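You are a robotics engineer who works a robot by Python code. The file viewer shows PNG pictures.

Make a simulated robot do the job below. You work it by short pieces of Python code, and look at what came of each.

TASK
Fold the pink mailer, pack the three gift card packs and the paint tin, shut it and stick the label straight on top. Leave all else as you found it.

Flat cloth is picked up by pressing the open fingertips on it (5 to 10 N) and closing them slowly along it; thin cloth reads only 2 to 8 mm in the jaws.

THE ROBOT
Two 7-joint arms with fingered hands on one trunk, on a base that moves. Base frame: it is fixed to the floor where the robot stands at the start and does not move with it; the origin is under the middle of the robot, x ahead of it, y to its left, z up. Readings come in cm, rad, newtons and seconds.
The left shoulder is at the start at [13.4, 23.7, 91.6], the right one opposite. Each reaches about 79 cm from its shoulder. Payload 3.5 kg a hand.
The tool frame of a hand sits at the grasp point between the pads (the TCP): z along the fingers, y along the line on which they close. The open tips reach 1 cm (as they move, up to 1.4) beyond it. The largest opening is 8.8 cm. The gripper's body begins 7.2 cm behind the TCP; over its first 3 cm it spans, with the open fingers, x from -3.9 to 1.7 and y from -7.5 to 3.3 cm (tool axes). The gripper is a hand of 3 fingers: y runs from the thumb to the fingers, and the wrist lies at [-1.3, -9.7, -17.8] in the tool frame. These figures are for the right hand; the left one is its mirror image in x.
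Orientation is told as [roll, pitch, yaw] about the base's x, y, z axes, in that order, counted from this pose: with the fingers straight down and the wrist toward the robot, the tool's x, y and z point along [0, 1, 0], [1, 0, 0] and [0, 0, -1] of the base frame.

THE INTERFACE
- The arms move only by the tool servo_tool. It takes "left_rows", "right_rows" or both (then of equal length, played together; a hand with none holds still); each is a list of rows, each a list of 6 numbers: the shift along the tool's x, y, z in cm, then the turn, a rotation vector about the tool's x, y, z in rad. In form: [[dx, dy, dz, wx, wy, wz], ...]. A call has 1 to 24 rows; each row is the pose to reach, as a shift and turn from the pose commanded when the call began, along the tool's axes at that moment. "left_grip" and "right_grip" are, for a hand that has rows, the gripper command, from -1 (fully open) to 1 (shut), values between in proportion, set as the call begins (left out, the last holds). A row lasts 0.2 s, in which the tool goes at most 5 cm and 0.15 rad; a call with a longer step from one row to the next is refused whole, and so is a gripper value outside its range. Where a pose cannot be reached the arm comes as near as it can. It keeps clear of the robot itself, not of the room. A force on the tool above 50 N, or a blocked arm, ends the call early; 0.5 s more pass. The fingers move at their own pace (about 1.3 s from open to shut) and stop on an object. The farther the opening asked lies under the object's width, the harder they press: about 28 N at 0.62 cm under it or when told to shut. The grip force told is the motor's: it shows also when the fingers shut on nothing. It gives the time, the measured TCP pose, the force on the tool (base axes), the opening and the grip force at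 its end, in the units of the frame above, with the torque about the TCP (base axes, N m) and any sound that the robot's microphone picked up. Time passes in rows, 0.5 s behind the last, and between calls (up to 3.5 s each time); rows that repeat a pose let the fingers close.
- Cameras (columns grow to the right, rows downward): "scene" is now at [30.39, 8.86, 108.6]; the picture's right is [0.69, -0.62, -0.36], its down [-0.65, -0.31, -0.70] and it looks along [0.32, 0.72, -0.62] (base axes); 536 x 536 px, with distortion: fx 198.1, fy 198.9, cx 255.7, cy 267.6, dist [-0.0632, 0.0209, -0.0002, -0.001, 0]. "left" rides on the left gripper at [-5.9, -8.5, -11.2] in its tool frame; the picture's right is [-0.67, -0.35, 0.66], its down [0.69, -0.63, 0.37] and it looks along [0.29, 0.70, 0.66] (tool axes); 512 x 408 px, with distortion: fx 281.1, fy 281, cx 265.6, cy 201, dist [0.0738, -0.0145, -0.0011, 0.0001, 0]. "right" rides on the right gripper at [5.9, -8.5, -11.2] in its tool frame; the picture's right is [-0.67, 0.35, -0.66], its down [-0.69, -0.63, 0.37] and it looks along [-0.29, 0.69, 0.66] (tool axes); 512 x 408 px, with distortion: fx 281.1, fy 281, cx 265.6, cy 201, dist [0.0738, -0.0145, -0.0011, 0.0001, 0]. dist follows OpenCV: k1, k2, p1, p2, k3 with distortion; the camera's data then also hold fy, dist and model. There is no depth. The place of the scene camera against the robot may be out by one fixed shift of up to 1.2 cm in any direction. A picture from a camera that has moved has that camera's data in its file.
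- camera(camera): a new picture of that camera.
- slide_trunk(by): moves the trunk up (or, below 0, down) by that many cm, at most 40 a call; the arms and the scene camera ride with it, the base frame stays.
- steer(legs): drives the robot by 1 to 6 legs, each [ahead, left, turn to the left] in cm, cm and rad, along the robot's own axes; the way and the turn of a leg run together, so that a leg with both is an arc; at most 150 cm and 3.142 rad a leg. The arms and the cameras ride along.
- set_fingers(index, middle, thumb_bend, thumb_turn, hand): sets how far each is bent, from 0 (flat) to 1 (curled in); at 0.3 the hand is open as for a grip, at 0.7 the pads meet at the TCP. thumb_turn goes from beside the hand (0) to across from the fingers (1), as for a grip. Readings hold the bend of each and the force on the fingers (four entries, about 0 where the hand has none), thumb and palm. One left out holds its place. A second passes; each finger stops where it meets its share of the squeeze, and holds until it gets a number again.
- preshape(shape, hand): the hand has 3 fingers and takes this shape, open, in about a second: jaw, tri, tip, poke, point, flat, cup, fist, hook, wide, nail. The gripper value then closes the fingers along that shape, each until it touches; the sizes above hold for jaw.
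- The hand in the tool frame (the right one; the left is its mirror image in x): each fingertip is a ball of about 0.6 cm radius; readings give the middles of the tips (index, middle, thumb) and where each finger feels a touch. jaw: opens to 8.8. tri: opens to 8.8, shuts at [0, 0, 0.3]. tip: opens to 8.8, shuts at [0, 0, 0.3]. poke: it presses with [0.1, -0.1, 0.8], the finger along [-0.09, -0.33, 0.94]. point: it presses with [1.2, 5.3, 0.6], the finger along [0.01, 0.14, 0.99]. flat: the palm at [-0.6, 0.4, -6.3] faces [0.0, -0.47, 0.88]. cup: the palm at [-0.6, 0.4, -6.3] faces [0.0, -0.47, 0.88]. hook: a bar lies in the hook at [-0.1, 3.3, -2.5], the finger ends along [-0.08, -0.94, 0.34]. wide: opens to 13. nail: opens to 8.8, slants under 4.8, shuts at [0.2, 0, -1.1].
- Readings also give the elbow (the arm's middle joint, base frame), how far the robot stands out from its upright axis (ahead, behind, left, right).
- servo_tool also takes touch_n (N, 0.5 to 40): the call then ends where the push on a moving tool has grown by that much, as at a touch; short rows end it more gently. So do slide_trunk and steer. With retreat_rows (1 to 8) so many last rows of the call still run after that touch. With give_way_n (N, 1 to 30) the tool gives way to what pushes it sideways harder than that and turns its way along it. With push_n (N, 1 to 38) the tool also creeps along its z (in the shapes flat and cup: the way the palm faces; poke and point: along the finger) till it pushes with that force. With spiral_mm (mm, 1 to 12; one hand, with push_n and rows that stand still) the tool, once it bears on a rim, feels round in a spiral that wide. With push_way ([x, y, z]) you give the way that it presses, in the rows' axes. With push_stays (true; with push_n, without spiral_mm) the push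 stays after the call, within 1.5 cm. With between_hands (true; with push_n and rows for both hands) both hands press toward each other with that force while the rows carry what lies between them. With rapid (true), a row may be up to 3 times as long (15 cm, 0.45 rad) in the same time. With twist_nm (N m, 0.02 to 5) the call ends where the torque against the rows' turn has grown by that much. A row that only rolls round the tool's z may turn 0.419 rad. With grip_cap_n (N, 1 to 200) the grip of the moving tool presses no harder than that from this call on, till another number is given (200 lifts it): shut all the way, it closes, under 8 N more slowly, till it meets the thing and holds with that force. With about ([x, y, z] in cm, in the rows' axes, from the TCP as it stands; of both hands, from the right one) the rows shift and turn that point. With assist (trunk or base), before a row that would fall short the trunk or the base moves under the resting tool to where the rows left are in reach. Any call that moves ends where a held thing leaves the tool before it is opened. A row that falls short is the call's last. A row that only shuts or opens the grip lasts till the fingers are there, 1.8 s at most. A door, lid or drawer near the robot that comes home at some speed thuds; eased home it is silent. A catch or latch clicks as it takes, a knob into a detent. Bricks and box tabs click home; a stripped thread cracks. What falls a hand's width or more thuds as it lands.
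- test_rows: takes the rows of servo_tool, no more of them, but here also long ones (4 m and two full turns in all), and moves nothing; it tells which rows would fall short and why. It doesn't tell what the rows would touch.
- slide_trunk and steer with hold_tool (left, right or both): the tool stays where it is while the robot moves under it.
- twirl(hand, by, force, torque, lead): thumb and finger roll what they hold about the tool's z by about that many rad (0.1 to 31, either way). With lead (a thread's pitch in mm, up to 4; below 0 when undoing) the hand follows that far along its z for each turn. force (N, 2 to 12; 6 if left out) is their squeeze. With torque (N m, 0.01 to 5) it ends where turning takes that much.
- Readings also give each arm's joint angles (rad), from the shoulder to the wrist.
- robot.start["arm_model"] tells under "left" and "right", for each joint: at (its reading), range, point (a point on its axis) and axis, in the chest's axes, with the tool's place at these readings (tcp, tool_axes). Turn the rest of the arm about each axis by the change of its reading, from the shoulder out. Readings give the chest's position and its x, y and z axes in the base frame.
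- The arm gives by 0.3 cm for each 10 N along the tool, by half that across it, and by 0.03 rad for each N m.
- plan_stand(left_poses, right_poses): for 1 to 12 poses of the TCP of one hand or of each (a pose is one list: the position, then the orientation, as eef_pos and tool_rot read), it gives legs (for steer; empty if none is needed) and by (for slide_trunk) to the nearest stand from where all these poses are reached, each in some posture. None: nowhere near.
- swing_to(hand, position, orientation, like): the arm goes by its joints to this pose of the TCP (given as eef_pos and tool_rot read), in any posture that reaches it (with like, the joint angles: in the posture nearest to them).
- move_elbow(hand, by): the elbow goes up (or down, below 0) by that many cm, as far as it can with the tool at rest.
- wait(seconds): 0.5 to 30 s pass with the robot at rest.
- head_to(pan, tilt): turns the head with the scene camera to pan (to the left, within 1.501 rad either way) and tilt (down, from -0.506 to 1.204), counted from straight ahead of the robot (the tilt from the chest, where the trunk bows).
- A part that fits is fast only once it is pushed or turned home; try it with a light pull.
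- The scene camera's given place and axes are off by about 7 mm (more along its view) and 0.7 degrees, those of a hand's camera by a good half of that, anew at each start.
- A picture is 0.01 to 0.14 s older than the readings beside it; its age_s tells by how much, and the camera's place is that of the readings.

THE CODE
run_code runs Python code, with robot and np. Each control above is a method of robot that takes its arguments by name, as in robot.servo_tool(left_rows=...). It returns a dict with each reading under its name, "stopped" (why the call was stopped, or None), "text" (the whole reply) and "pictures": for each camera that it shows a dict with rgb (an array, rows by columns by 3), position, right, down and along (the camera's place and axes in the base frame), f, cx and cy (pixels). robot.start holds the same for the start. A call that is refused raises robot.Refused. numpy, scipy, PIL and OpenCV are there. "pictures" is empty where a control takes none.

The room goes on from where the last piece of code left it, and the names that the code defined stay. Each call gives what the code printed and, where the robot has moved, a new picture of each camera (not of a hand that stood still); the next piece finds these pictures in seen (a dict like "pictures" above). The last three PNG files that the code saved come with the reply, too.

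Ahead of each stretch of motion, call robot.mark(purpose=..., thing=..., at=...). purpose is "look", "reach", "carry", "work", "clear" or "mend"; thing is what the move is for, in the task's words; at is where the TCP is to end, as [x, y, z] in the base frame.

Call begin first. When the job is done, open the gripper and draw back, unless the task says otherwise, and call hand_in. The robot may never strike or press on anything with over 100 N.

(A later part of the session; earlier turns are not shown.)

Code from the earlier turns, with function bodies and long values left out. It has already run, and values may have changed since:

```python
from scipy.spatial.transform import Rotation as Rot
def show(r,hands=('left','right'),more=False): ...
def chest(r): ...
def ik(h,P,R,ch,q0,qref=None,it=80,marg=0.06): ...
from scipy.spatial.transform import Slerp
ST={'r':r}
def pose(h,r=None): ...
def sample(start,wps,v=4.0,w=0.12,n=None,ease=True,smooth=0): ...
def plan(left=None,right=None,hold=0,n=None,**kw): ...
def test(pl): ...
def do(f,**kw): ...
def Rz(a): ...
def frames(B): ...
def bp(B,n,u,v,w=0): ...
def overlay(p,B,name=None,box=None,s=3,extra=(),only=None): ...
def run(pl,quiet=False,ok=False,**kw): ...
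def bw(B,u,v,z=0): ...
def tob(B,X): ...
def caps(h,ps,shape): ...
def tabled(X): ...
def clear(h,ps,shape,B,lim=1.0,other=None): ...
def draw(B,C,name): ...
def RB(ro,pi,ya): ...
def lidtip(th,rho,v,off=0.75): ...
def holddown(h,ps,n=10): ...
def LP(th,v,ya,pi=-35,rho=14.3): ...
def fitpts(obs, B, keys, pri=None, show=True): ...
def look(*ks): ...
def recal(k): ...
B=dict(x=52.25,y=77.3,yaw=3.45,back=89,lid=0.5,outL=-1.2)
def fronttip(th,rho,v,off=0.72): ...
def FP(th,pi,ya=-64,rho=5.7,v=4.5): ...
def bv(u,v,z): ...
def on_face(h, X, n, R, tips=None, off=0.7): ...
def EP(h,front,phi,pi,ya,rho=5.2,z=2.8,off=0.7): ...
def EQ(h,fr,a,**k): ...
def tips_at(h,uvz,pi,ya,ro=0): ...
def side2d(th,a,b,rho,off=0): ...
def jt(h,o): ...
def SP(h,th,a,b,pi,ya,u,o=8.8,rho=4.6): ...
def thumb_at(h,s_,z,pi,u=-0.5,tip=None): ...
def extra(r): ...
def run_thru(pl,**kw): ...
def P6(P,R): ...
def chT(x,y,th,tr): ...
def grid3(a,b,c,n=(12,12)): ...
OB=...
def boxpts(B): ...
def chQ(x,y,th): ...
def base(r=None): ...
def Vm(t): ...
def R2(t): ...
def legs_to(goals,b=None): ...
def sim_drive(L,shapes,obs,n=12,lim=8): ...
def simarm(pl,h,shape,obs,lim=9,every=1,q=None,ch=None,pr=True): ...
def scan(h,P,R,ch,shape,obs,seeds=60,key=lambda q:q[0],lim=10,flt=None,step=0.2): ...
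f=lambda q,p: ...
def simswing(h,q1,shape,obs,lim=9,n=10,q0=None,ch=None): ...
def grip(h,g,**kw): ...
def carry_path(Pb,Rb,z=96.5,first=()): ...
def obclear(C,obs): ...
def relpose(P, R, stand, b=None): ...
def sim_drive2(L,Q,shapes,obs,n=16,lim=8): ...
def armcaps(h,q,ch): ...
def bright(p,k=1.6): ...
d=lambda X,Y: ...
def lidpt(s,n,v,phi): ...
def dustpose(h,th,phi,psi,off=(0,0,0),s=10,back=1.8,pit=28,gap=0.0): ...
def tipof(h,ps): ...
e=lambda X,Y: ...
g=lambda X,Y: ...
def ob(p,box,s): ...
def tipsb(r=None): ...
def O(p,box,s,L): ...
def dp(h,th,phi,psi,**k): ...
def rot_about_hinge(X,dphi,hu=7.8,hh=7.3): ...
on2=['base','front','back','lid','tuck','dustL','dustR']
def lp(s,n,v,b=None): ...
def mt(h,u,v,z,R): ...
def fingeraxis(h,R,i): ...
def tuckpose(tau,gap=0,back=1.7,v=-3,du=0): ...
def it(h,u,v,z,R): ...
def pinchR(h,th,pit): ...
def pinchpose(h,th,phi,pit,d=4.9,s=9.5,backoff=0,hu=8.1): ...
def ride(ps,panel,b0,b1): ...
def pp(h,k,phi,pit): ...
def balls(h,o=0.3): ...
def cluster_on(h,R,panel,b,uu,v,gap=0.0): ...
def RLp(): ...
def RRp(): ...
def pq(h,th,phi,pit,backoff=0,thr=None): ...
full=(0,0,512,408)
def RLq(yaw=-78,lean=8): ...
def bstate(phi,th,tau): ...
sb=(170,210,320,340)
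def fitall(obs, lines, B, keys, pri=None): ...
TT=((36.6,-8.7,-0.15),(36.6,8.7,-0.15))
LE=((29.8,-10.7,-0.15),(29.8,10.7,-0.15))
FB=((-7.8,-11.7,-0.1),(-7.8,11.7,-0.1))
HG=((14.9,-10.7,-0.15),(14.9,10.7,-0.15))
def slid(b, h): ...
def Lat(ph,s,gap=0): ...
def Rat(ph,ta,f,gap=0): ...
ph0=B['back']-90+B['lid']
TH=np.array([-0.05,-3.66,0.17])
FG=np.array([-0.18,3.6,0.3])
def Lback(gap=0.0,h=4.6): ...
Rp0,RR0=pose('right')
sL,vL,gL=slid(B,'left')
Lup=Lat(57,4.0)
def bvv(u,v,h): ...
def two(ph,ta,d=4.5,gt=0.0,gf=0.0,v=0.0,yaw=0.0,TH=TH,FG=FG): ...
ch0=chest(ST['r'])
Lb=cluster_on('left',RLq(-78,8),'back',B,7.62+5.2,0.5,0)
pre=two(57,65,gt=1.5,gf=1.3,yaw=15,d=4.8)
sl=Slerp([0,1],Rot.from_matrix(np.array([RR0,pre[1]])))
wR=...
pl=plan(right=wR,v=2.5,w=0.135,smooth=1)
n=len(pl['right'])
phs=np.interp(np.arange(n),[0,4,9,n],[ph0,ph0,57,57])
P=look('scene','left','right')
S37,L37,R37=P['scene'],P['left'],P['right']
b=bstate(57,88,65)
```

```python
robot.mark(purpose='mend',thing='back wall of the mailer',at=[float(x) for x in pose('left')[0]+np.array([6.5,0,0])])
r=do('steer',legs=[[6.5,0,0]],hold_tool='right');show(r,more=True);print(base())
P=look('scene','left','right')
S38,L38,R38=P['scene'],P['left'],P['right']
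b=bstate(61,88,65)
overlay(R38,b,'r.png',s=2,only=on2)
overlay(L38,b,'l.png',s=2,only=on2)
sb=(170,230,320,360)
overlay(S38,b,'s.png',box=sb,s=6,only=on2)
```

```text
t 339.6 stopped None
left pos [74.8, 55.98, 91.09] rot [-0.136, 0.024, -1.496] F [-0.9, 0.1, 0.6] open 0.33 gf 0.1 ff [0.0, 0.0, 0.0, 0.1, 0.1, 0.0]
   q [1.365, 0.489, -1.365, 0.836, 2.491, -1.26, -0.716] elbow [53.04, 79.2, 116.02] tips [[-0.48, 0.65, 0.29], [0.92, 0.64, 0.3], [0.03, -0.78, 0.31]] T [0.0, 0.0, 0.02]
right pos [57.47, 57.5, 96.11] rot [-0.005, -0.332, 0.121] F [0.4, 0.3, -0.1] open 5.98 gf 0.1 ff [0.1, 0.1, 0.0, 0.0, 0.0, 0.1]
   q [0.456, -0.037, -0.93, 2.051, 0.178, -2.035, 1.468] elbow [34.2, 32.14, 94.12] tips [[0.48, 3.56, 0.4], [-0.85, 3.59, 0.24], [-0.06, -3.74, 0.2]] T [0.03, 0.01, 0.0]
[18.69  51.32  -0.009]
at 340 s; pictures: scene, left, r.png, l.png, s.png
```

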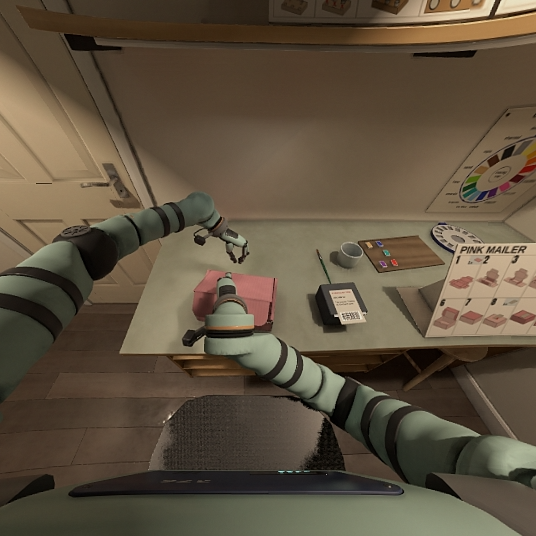

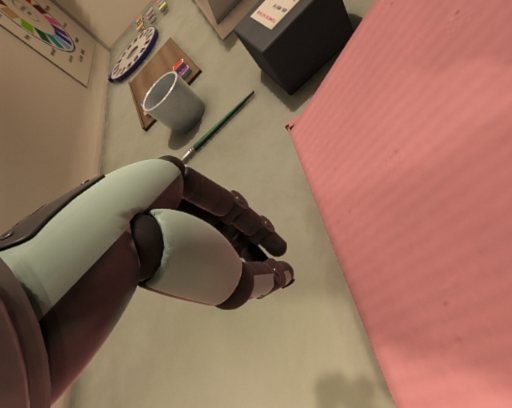

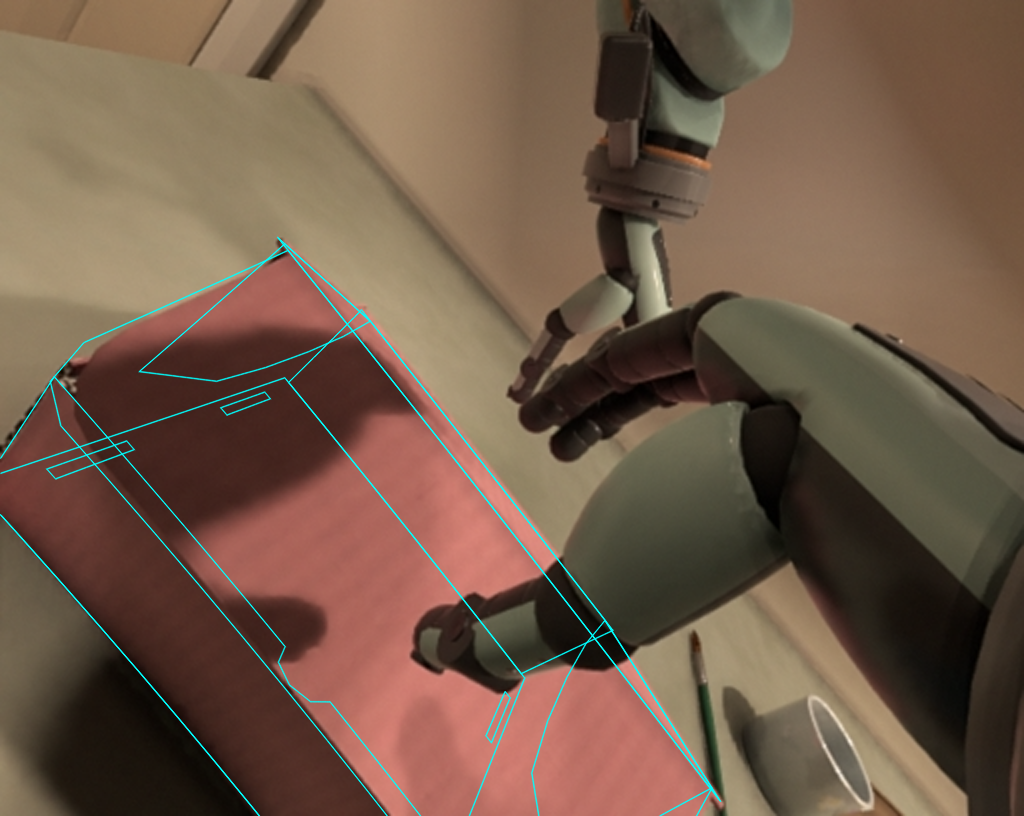

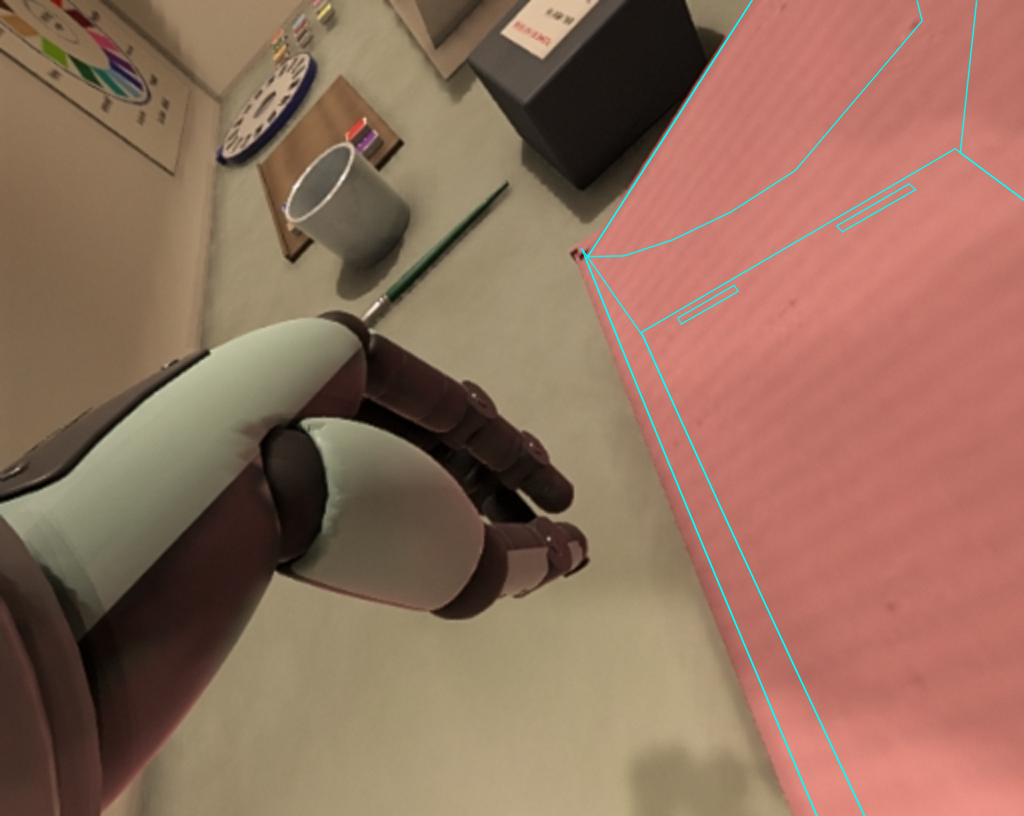

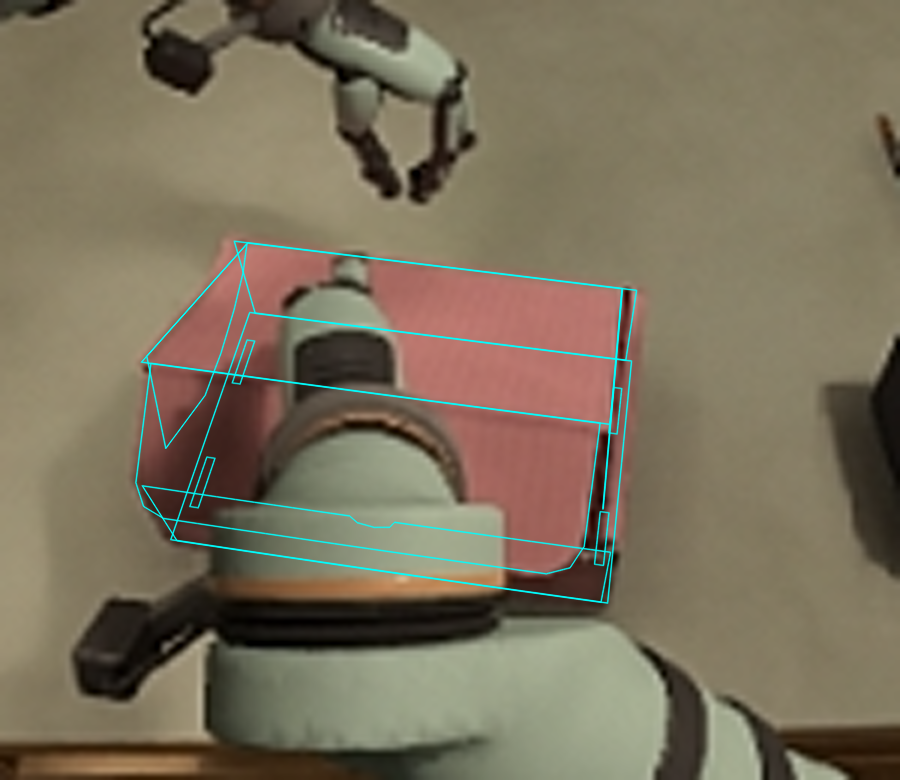

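```python
obs=O(R38,full,2,[(281,243,'lid',(29.8,10.8)),(718,803,'lid',(29.8,-10.8)),(60,372,'front',(-14.95,11.5))])
obs+=O(S38,sb,6,[(147,366,'lid',(29.8,10.7)),(612,430,'lid',(29.8,-10.7)),(626,290,'lid',(14.9,-10.9)),(614,556,'front',(-14.95,-11.5)),(607,604,'base',(-7.65,-11.85))])
lines=O(R38,full,2,[(120,477,'tuck',TT),(200,570,'tuck',TT),(390,810,'tuck',TT)])
lines+=O(L38,full,2,[(640,428,'lid',HG),(790,810,'lid',HG),(700,82,'lid',((14.9,-10.9,-0.15),(29.8,-10.9,-0.15)))])
b=fitall(obs,lines,bstate(61,88,66),['x','y','yaw','back','lid','front','tuck','z'],pri={'back':1.5,'front':1.5})
B.update({k:b[k] for k in b});ph0=B['back']-90+B['lid'];print('phi',ph0)
Lp0,LR0=pose('left');Rp0,RR0=pose('right')
Lb=cluster_on('left',LR0,'back',B,7.62+5.9,0.3,0.1)
Lmid=cluster_on('left',LR0,'back',B,7.62+7.5,0.5,1.3)
ta0=B['tuck']
R1=two(ph0,ta0,d=5.2,gt=0.5,gf=0.6,yaw=15)
n=6
plL=sample((Lp0,LR0),[Lmid,Lb],n=n,smooth=1);plR=sample((Rp0,RR0),[R1],n=n)
tas=[ta0+3,75,82,89,96,102,107]
RW=[two(ph0,ta,d=np.interp(ta,[68,107],[5.2,4.3]),gt=np.interp(ta,[68,107],[0,-0.1]),gf=0.5,yaw=15) for ta in tas]
pl={'left':plL+[Lb]*len(RW),'right':plR+RW}
for i in range(len(pl['left'])):
    bb=bstate(ph0,88,ta0 if i<n else tas[i-n])
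    print(i,np.round(tob(B,pl['left'][i][0]),1),np.round(tob(B,pl['right'][i][0]),1),clear('right',pl['right'][i],6.0,bb,0.3,other=caps('left',pl['left'][i],0.4)),clear('left',pl['left'][i],0.4,bb,0.3))
test(pl)
```

```text
{'x': 64.46, 'y': 55.5, 'yaw': -8.98, 'back': 90.5, 'lid': 61.44, 'front': 84.97, 'tuck': 75.13, 'z': 80.17} 
 resid [-0.7 -0.7 -0.7  0.7  0.2  1.3 -0.4 -1.6 -0.3 -1.   0.7 -0.7 -0.9 -0.5  0.1 -0.2 -0.2  0.3  0.   0.7 -0.1  2.6]
phi 61.94
0 [10.1  1.8 10.3] [-7.2  0.9 15.7] [] []
1 [10.   1.4  9.4] [-7.2  0.9 15.2] [] []
2 [9.9 1.  8.5] [-7.2  0.9 14.7] [] []
3 [9.6 0.7 7.5] [-7.2  0.8 14.2] [] []
4 [9.1 0.5 6.8] [-7.2  0.8 13.7] [] []
5 [8.7 0.5 6.2] [-7.1  0.8 13.4] [] [('idx2', 'back', 0.2), ('thumb2', 'back', 0.2), ('thumb2', 'lid', 0.2)]
6 [8.7 0.5 6.2] [-6.4  0.8 12.9] [('thumb2', 'tuck', -0.0)] [('idx2', 'back', 0.2), ('thumb2', 'back', 0.2), ('thumb2', 'lid', 0.2)]
7 [8.7 0.5 6.2] [-6.6  0.8 13.1] [('thumb2', 'tuck', -0.0)] [('idx2', 'back', 0.2), ('thumb2', 'back', 0.2), ('thumb2', 'lid', 0.2)]
8 [8.7 0.5 6.2] [-6.1  0.8 12.8] [('thumb2', 'tuck', -0.0)] [('idx2', 'back', 0.2), ('thumb2', 'back', 0.2), ('thumb2', 'lid', 0.2)]
9 [8.7 0.5 6.2] [-5.5  0.8 12.5] [('thumb2', 'tuck', -0.1)] [('idx2', 'back', 0.2), ('thumb2', 'back', 0.2), ('thumb2', 'lid', 0.2)]
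10 [8.7 0.5 6.2] [-4.9  0.9 12.2] [('thumb2', 'tuck', -0.0)] [('idx2', 'back', 0.2), ('thumb2', 'back', 0.2), ('thumb2', 'lid', 0.2)]
11 [8.7 0.5 6.2] [-4.4  0.9 12. ] [('thumb2', 'tuck', -0.1)] [('idx2', 'back', 0.2), ('thumb2', 'back', 0.2), ('thumb2', 'lid', 0.2)]
12 [8.7 0.5 6.2] [-3.9  0.9 11.9] [('thumb2', 'tuck', -0.1)] [('idx2', 'back', 0.2), ('thumb2', 'back', 0.2), ('thumb2', 'lid', 0.2)]
13 rows: every row is in reach
left fingertips at the last pose, as now bent (base frame): [[72.6, 53.9, 86.2], [74.0, 54.0, 86.0], [73.0, 55.4, 86.2]]
right fingertips at the last pose, as now bent (base frame): [[64.1, 57.7, 93.2], [64.2, 56.3, 93.3], [57.4, 56.5, 90.3]]
at 340 s; pictures: scene
```

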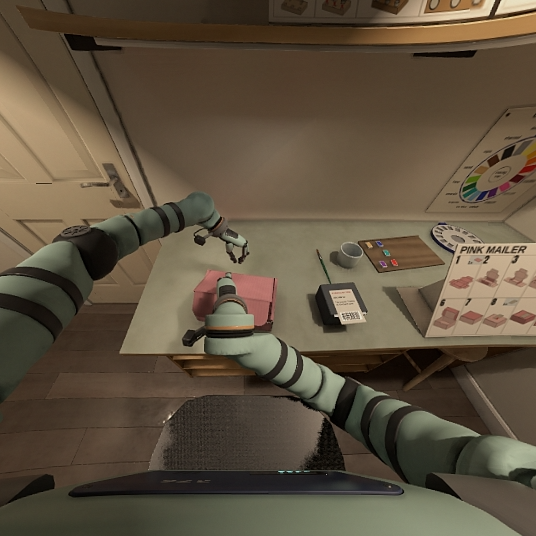

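```python
ta0=66;B['tuck']=66
R1=two(ph0,ta0,d=5.2,gt=0.5,gf=0.7,yaw=15)
plL=sample((Lp0,LR0),[Lmid,Lb],n=n,smooth=1);plR=sample((Rp0,RR0),[R1],n=n)
tas=[69,75,82,89,96,102,107]
RW=[two(ph0,ta,d=np.interp(ta,[68,107],[5.2,4.2]),gt=np.interp(ta,[68,107],[0,-0.1]),gf=0.6,yaw=15) for ta in tas]
pl={'left':plL+[Lb]*len(RW),'right':plR+RW}
robot.mark(purpose='work',thing='tuck flap of the mailer',at=[float(x) for x in pl['right'][-1][0]])
r=run_thru(pl)
tipsb()
P=look('scene','left','right')
S39,L39,R39=P['scene'],P['left'],P['right']
b=bstate(ph0,88,105)
overlay(R39,b,'r.png',s=2,only=on2)
overlay(L39,b,'l.png',s=2,only=on2)
overlay(S39,b,'s.png',box=sb,s=6,only=on2)
```

```text
t 342.7 stopped None
left pos [73.27, 54.63, 86.57] rot [-0.137, 0.024, -1.492] F [3.3, 0.1, -0.6] open 0.32 gf 0.0 ff [3.2, 0.1, 0.0, 0.1, 0.3, 0.1]
   q [1.292, 0.433, -1.367, 0.824, 2.414, -1.173, -0.756] elbow [52.68, 78.25, 113.4] tips [[-0.54, 0.82, 0.4], [0.92, 0.64, 0.3], [0.03, -0.78, 0.31]] T [-0.01, 0.01, 0.01]
right pos [60.6, 56.95, 92.16] rot [0.0, -0.434, 0.105] F [-4.0, 0.6, 0.4] open 6.14 gf 0.1 ff [0.0, 0.0, 0.1, 0.1, 3.8, 0.0]
   q [0.515, 0.105, -1.014, 1.927, 0.049, -1.798, 1.583] elbow [36.31, 28.31, 94.28] tips [[0.48, 3.56, 0.4], [-0.85, 3.59, 0.24], [-0.02, -3.78, 0.14]] T [0.01, 0.08, -0.06]
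  | left joints allow a turn about the tool's z of: [0.175, -0.698] | right joints allow a turn about the tool's z of: [0.349, -6.109]
left index [ 8.45 -0.41  6.06] touch [[8.05, -0.43, 6.02], None, None]
right index [-0.88  2.17 13.12] touch [None, None, [-6.79, -0.09, 9.98]]
at 343 s; pictures: scene, right, left, r.png, l.png, s.png
```

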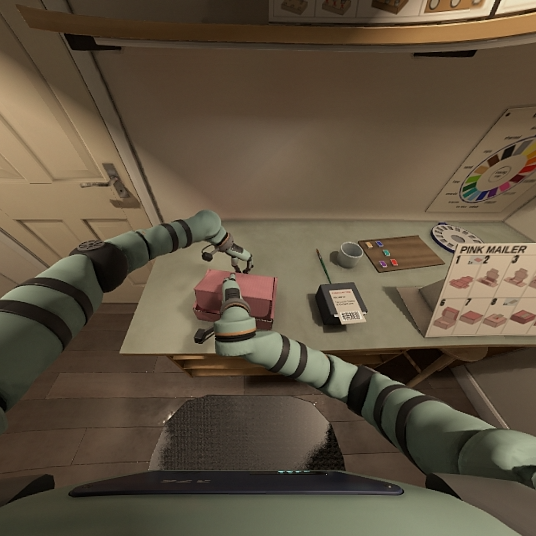

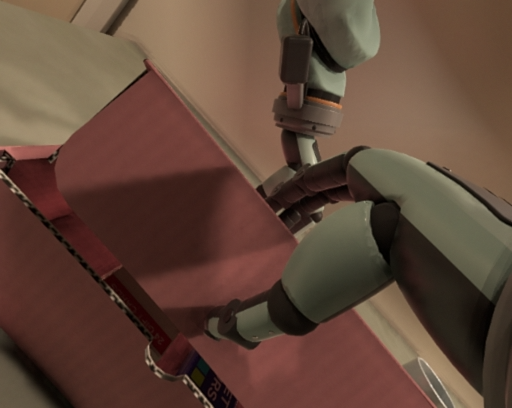

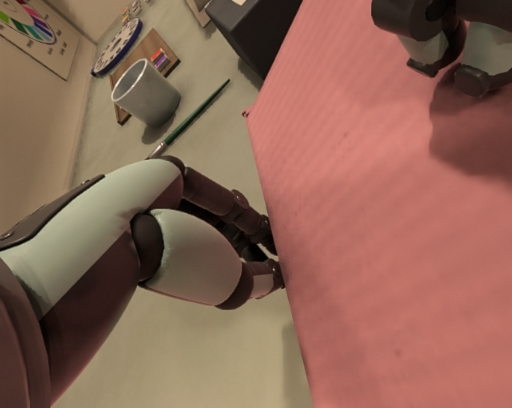

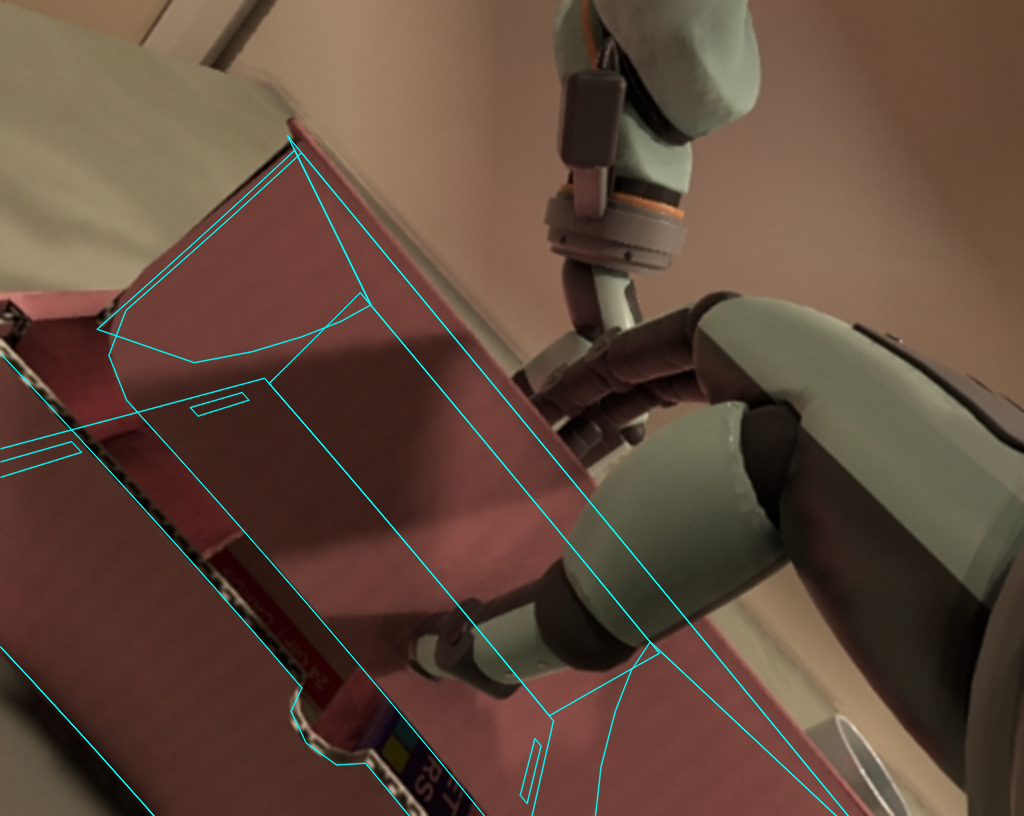

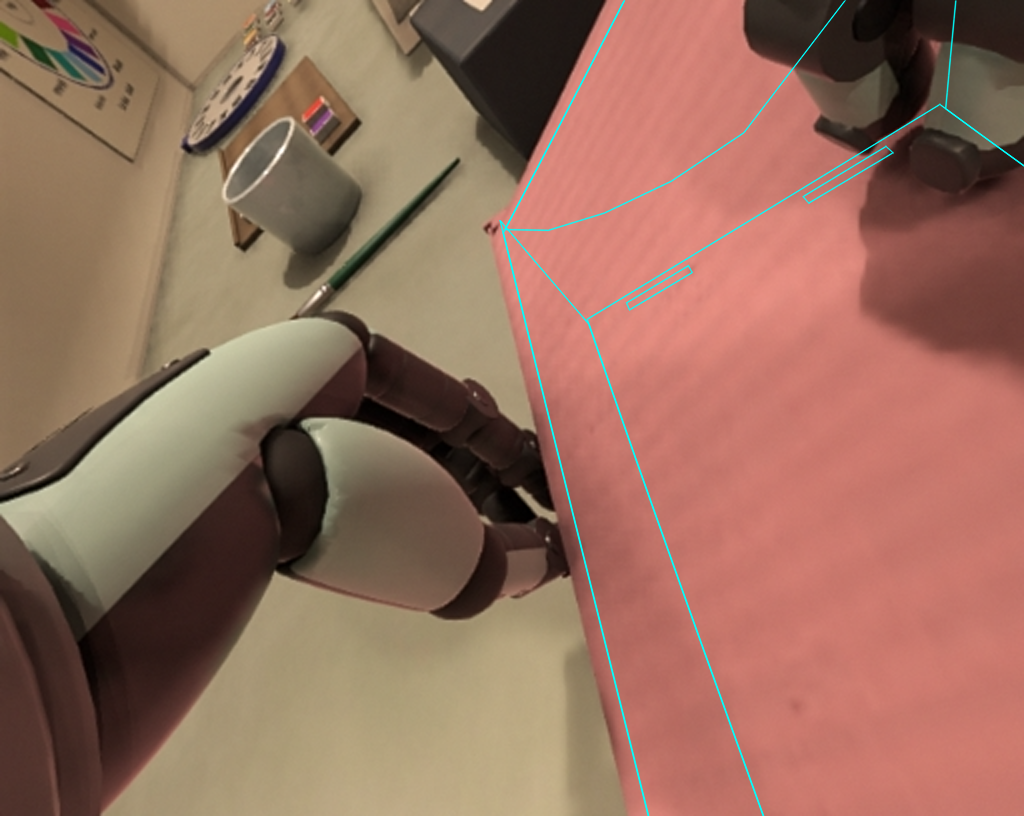

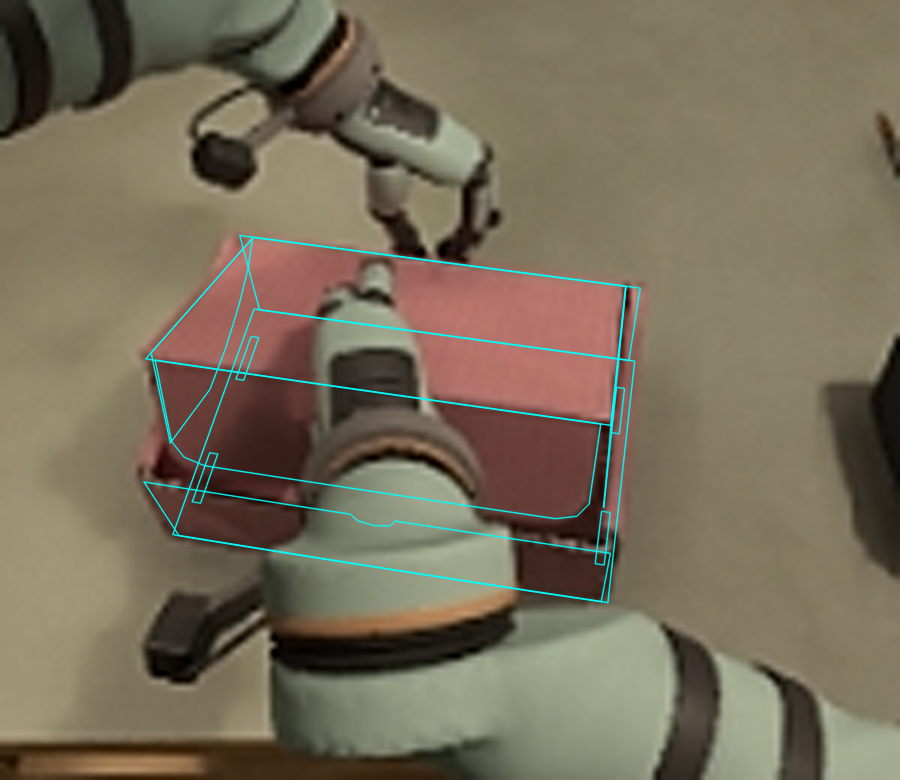

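```python
obs=O(R39,full,2,[(292,121,'lid',(29.8,10.85,-0.1)),(312,742,'front',(-13.9,0))])
obs+=O(S39,sb,6,[(148,356,'lid',(29.8,10.7)),(612,425,'lid',(29.8,-10.7)),(627,287,'lid',(14.9,-10.9)),(616,549,'front',(-14.95,-11.5)),(607,602,'base',(-7.65,-11.85)),(146,474,'front',(-14.95,11.5))])
FT0=((-14.95,-11.5,0),(-14.95,11.5,0))
lines=O(R39,full,2,[(140,415,'tuck',TT),(300,603,'tuck',TT),(484,812,'tuck',TT),(400,240,'lid',LE),(595,487,'lid',LE),(865,812,'lid',LE),(10,352,'front',FT0),(200,560,'front',FT0),(418,808,'front',FT0),(5,655,'base',FB),(150,810,'base',FB)])
lines+=O(L39,full,2,[(530,392,'lid',HG),(632,810,'lid',HG),(600,15,'lid',((14.9,-10.9,-0.15),(29.8,-10.9,-0.15)))])
b=fitall(obs,lines,bstate(61,88,103),['x','y','yaw','back','lid','front','tuck','z'],pri={'back':1.5,'front':1.5})
print('tip',np.round(tob(b,bp(b,'tuck',36.6,0)),2),'front top',np.round(tob(b,bp(b,'front',-14.95,5)),2),'crease',np.round(tob(b,bp(b,'tuck',29.8,0)),2))
Rp0,RR0=pose('right');r=ST['r']
T=frames(b)
for nm,i,pn in (('idx',0,'lid'),('mid',1,'lid'),('thumb',2,'tuck')):
    X=Rp0+RR0@np.array(r['right_fingertips'][i]);print(nm,np.round(T[pn][0].T@(X-T[pn][1]),2),np.round(tob(b,X),2))
for ph in (62,63,64,65,66,68):
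    bb=dict(b);bb['lid']=ph-(b['back']-90);print(ph,np.round(tob(b,bp(bb,'tuck',36.6,0,-0.15)),2))
overlay(R39,b,'r.png',s=2,only=on2)
```

```text
{'x': 64.58, 'y': 55.48, 'yaw': -8.78, 'back': 90.66, 'lid': 61.11, 'front': 84.83, 'tuck': 103.14, 'z': 80.3} 
 resid [ 0.6  0.7  0.3 -1.6 -0.6 -0.3 -0.1 -1.2  0.5 -1.  -1.1  0.   0.3 -0.9 -0.5  1.2  0.4 -1.5  0.6  1.8 -0.4 -0.   0.1 -0.3  0.9 -0.1  0.6  0.9  0.2  0. ]
tip [-7.36  0.    7.76] front top [-8.31  5.    7.27] crease [-5.59  0.   14.33]
idx [25.12  2.18 -1.  ] [-0.99  2.18 12.99]
mid [24.93  0.88 -1.28] [-0.69  0.88 13.15]
thumb [34.31 -0.03 -0.67] [-7.41 -0.03 10.14]
62 [-7.51 -0.    7.74]
63 [-7.51  0.    7.48]
64 [-7.52 -0.    7.22]
65 [-7.51 -0.    6.95]
66 [-7.5  -0.    6.69]
68 [-7.47 -0.    6.17]
at 343 s; pictures: r.png
```

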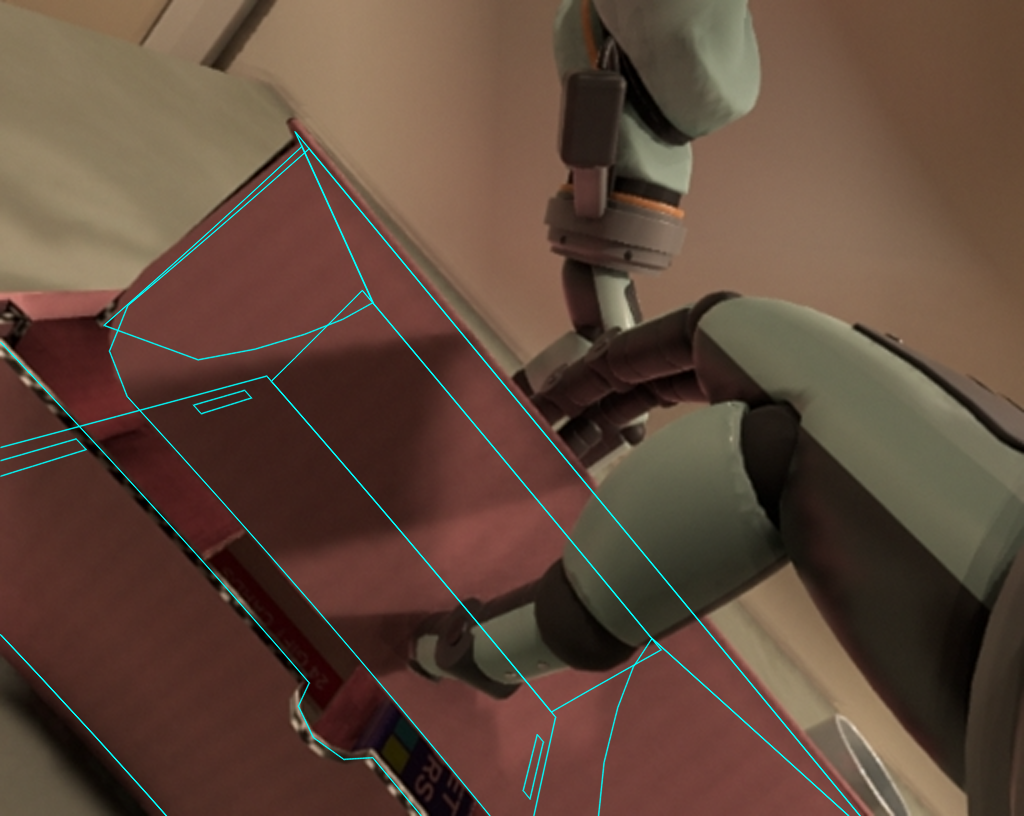

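```python
B.update({k:b[k] for k in b});ph0=B['back']-90+B['lid']
Rp0,RR0=pose('right')
vax=bvv(0,1,0)
def rot_about(ps,c,deg):
    # positive: the lid's closing sense
    Q=Rot.from_rotvec(-vax*np.radians(deg)).as_matrix()
    return (c+Q@(ps[0]-c),Q@ps[1])
hinge=bp(B,'lid',14.9,0)
print(np.round(tob(B,rot_about((bp(B,'lid',29.8,0),np.eye(3)),hinge,8)[0]),2))
thc=Rp0+RR0@np.array(r['right_fingertips'][2])
p1=rot_about((Rp0,RR0),thc,-3.5)
p1=(p1[0]+bvv(0.1,0,0),p1[1])
print('fingers',np.round(tob(B,p1[0]+p1[1]@FG),2),np.round(tob(B,Rp0+RR0@FG),2))
RW=[p1]+[rot_about(p1,hinge,a) for a in (1.5,3.5,5.5,7.2,8.2)]
print(np.round(tob(B,RW[-1][0]+RW[-1][1]@TH),2),clear('right',RW[-1],6.1,bstate(70,88,103),0.8))
robot.mark(purpose='work',thing='mailer lid',at=[float(x) for x in RW[-1][0]])
r=run_thru({'right':RW});show(r,('left',))
tipsb()
P=look('scene','left','right')
S40,L40,R40=P['scene'],P['left'],P['right']
b=bstate(70,88,103)
overlay(R40,b,'r.png',s=2,only=on2)
overlay(S40,b,'s.png',box=sb,s=6,only=on2)
```

```text
[-6.44  0.   12.43]
fingers [-0.56  1.54 12.69] [-0.83  1.54 13.1 ]
[-7.45 -0.03  8.03] [('idx2', 'lid', 0.3), ('mid2', 'lid', 0.4), ('thumb2', 'tuck', -0.3)]
t 344.4 stopped None
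right pos [60.36, 57.13, 90.35] rot [-0.02, -0.513, 0.108] F [-2.6, 0.2, 1.5] open 6.13 gf 0.0 ff [1.0, 0.0, 0.0, 0.0, 2.9, 0.0]
   q [0.515, 0.138, -1.103, 1.88, -0.08, -1.74, 1.669] elbow [36.13, 27.27, 94.65] tips [[0.49, 3.63, 0.33], [-0.85, 3.59, 0.24], [-0.16, -3.52, 0.31]] T [0.0, 0.04, -0.02]
  | right joints allow a turn about the tool's z of: [0.349, -1.92]
t 344.4 stopped None
left pos [73.25, 54.62, 86.57] rot [-0.137, 0.024, -1.492] F [3.4, 0.0, -0.7] open 0.4 gf 0.1 ff [2.2, 0.1, 0.0, 0.0, 0.8, 0.1]
  | right joints allow a turn about the tool's z of: [0.349, -1.92]
left index [ 8.31 -0.45  5.93] touch [[7.88, -0.38, 5.96], None, [7.91, 1.37, 6.48]]
right index [-1.33  2.31 11.54] touch [[-1.53, 2.2, 11.14], None, [-6.78, 0.07, 7.92]]
at 344 s; pictures: scene, right, r.png, s.png
```

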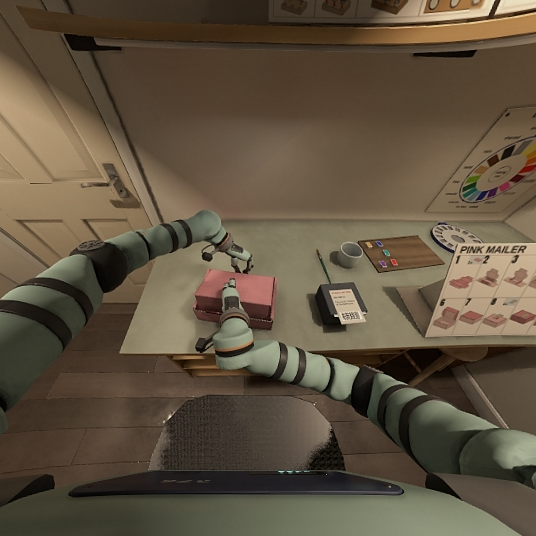

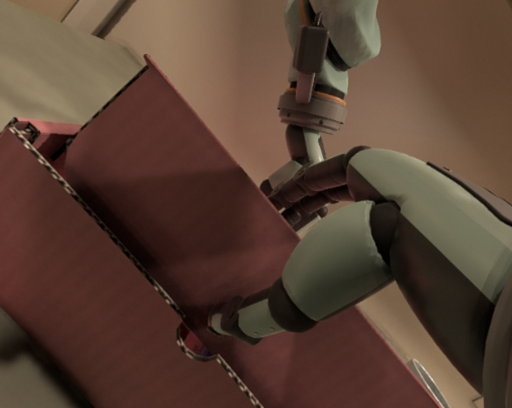

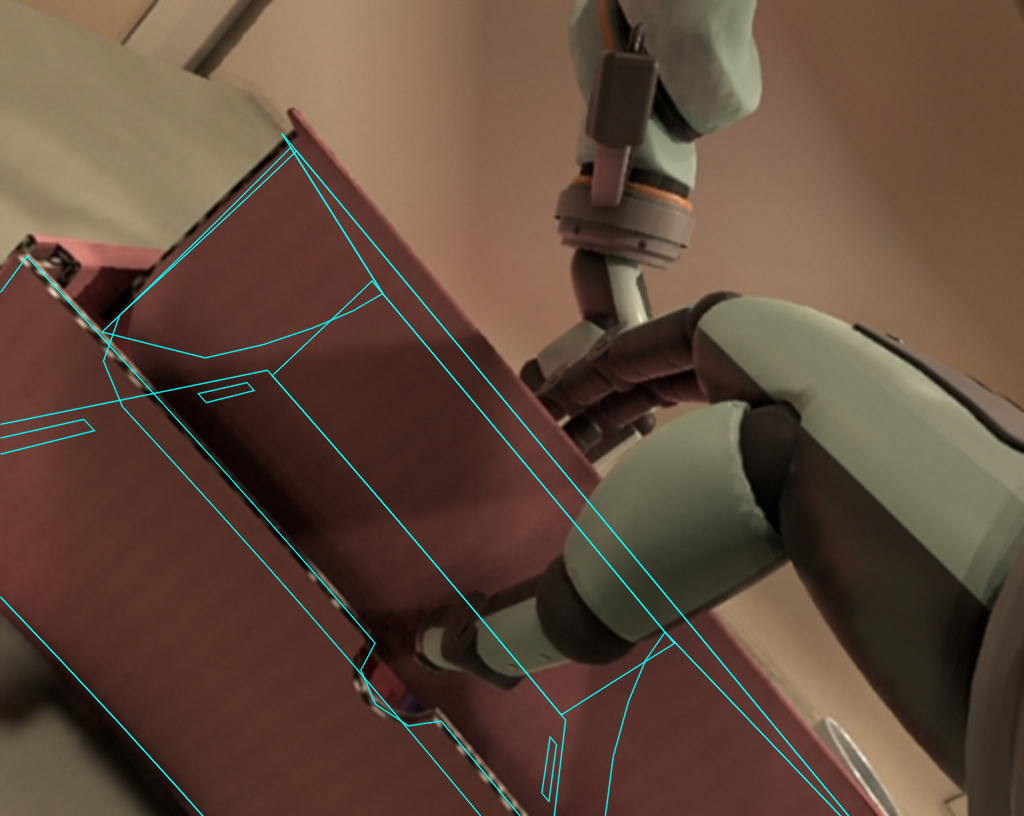

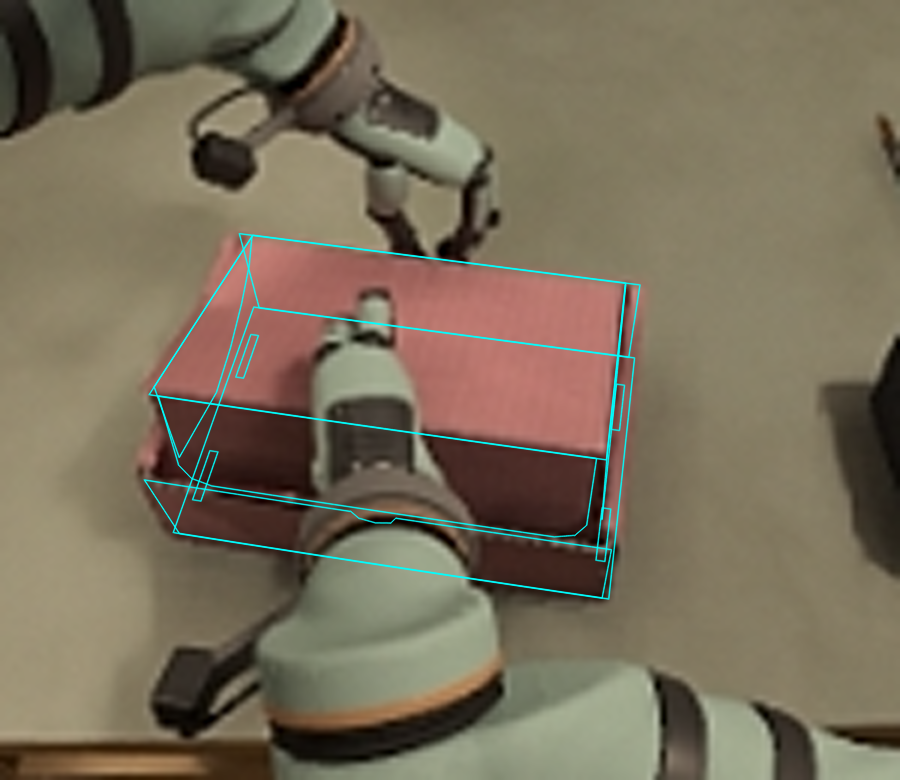

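```python
Rp0,RR0=pose('right');r=ST['r']
F0=Rp0+RR0@FG
e=Rz(-B['yaw'])@RR0[:,1];p0=np.degrees(np.arcsin(e[2]));print('pitch',p0,'F0',np.round(tob(B,F0),2))
def fp(a,p,yaw=15):
    F=rot_about((F0,np.eye(3)),hinge,a)[0]
    t=np.radians(p);y=np.array([np.cos(t),0,np.sin(t)]);z=np.array([np.sin(t),0,-np.cos(t)]);R=Rz(B['yaw']+yaw)@np.c_[np.cross(y,z),y,z]
    return (F-R@FG,R)
seq=[(1.2,26),(3,21),(5.5,15.5),(8.5,10),(12,5),(15.5,0.5),(19,-3),(21.5,-5),(23.3,-6),(24.3,-6)]
RW=[fp(a,p) for a,p in seq]
for (a,p),ps in zip(seq,RW):
    bb=bstate(68.5+a-1,88,np.interp(68.5+a,[68,80,90],[100,93,85]))
    print(a,'F',np.round(tob(B,ps[0]+ps[1]@FG),2),'T',np.round(tob(B,ps[0]+ps[1]@TH),2),[c for c in clear('right',ps,6.1,bb,0.5,other=caps('left',pose('left'),0.4)) if c[1]!='lid'])
pl={'right':RW}
test(pl)
```

```text
pitch 29.392734890211234 F0 [-1.2   1.65 11.56]
1.2 F [-1.29  1.65 11.37] T [-7.68  0.08  8.31] [('thumb2', 'tuck', -0.3)]
3 F [-1.42  1.65 11.1 ] T [-8.04  0.01  8.62] [('thumb2', 'tuck', 0.1)]
5.5 F [-1.57  1.65 10.7 ] T [-8.4  -0.04  8.89] [('thumb2', 'tuck', 0.4)]
8.5 F [-1.74  1.65 10.22] T [-8.7  -0.08  9.09] []
12 F [-1.9   1.65  9.65] T [-8.93 -0.09  9.14] []
15.5 F [-2.03  1.65  9.07] T [-9.08 -0.1   9.13] []
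19 F [-2.12  1.65  8.48] T [-9.15 -0.09  8.99] []
21.5 F [-2.16  1.65  8.06] T [-9.17 -0.09  8.82] []
23.3 F [-2.18  1.65  7.75] T [-9.18 -0.09  8.64] []
24.3 F [-2.19  1.65  7.58] T [-9.19 -0.09  8.47] []
10 rows: every row is in reach
right fingertips at the last pose, as now bent (base frame): [[62.7, 57.9, 87.8], [62.8, 56.5, 87.8], [55.6, 56.5, 88.5]]
at 344 s; pictures: scene
```

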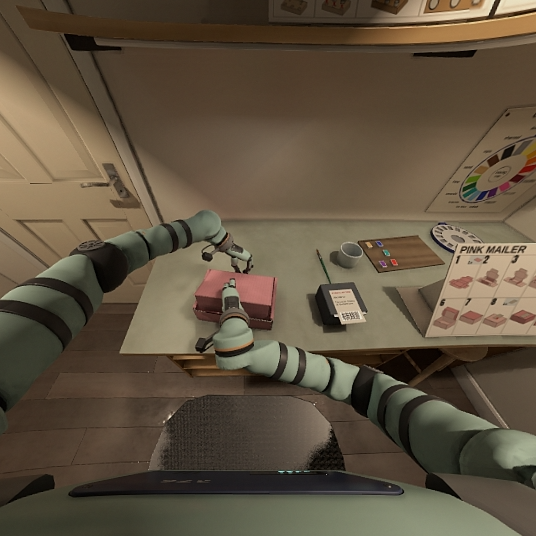

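```python
robot.mark(purpose='work',thing='mailer lid',at=[float(x) for x in RW[-1][0]])
r=run(pl,touch_n=16);show(r,('left',))
tipsb()
P=look('scene','left','right')
S41,L41,R41=P['scene'],P['left'],P['right']
b=bstate(90,88,88)
overlay(R41,b,'r.png',s=2,only=on2)
overlay(L41,b,'l.png',s=2,only=on2)
overlay(S41,b,'s.png',box=sb,s=6,only=on2)
```

```text
t 346.6 stopped None
right pos [59.16, 57.23, 88.57] rot [-0.002, 0.095, 0.119] F [0.1, -1.0, 6.1] open 5.98 gf 0.0 ff [5.4, 0.4, 0.0, 0.0, 0.0, 0.0]
   q [0.604, -0.014, -0.794, 1.754, 0.698, -2.136, 1.583] elbow [38.52, 31.62, 96.14] tips [[0.47, 3.54, 0.39], [-0.89, 3.35, 0.35], [0.0, -3.61, 0.29]] T [0.05, -0.17, -0.01]
  | right joints allow a turn about the tool's z of: [0.175, -2.618]
   miss right [ 0.04  -0.014  0.012] 0.8
t 346.6 stopped None
left pos [73.26, 54.59, 86.44] rot [-0.137, 0.024, -1.496] F [1.1, 0.3, -0.2] open 0.45 gf 0.0 ff [0.5, 0.0, 0.0, 0.0, 0.1, 0.0]
  | right joints allow a turn about the tool's z of: [0.175, -2.618]
left index [ 8.25 -0.37  5.9 ] touch [[7.87, -0.39, 5.88], None, None]
right index [-2.39  2.29  7.55] touch [[-2.27, 2.66, 6.95], [-2.17, 0.72, 6.97], None]
at 347 s; pictures: scene, right, r.png, l.png, s.png
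```

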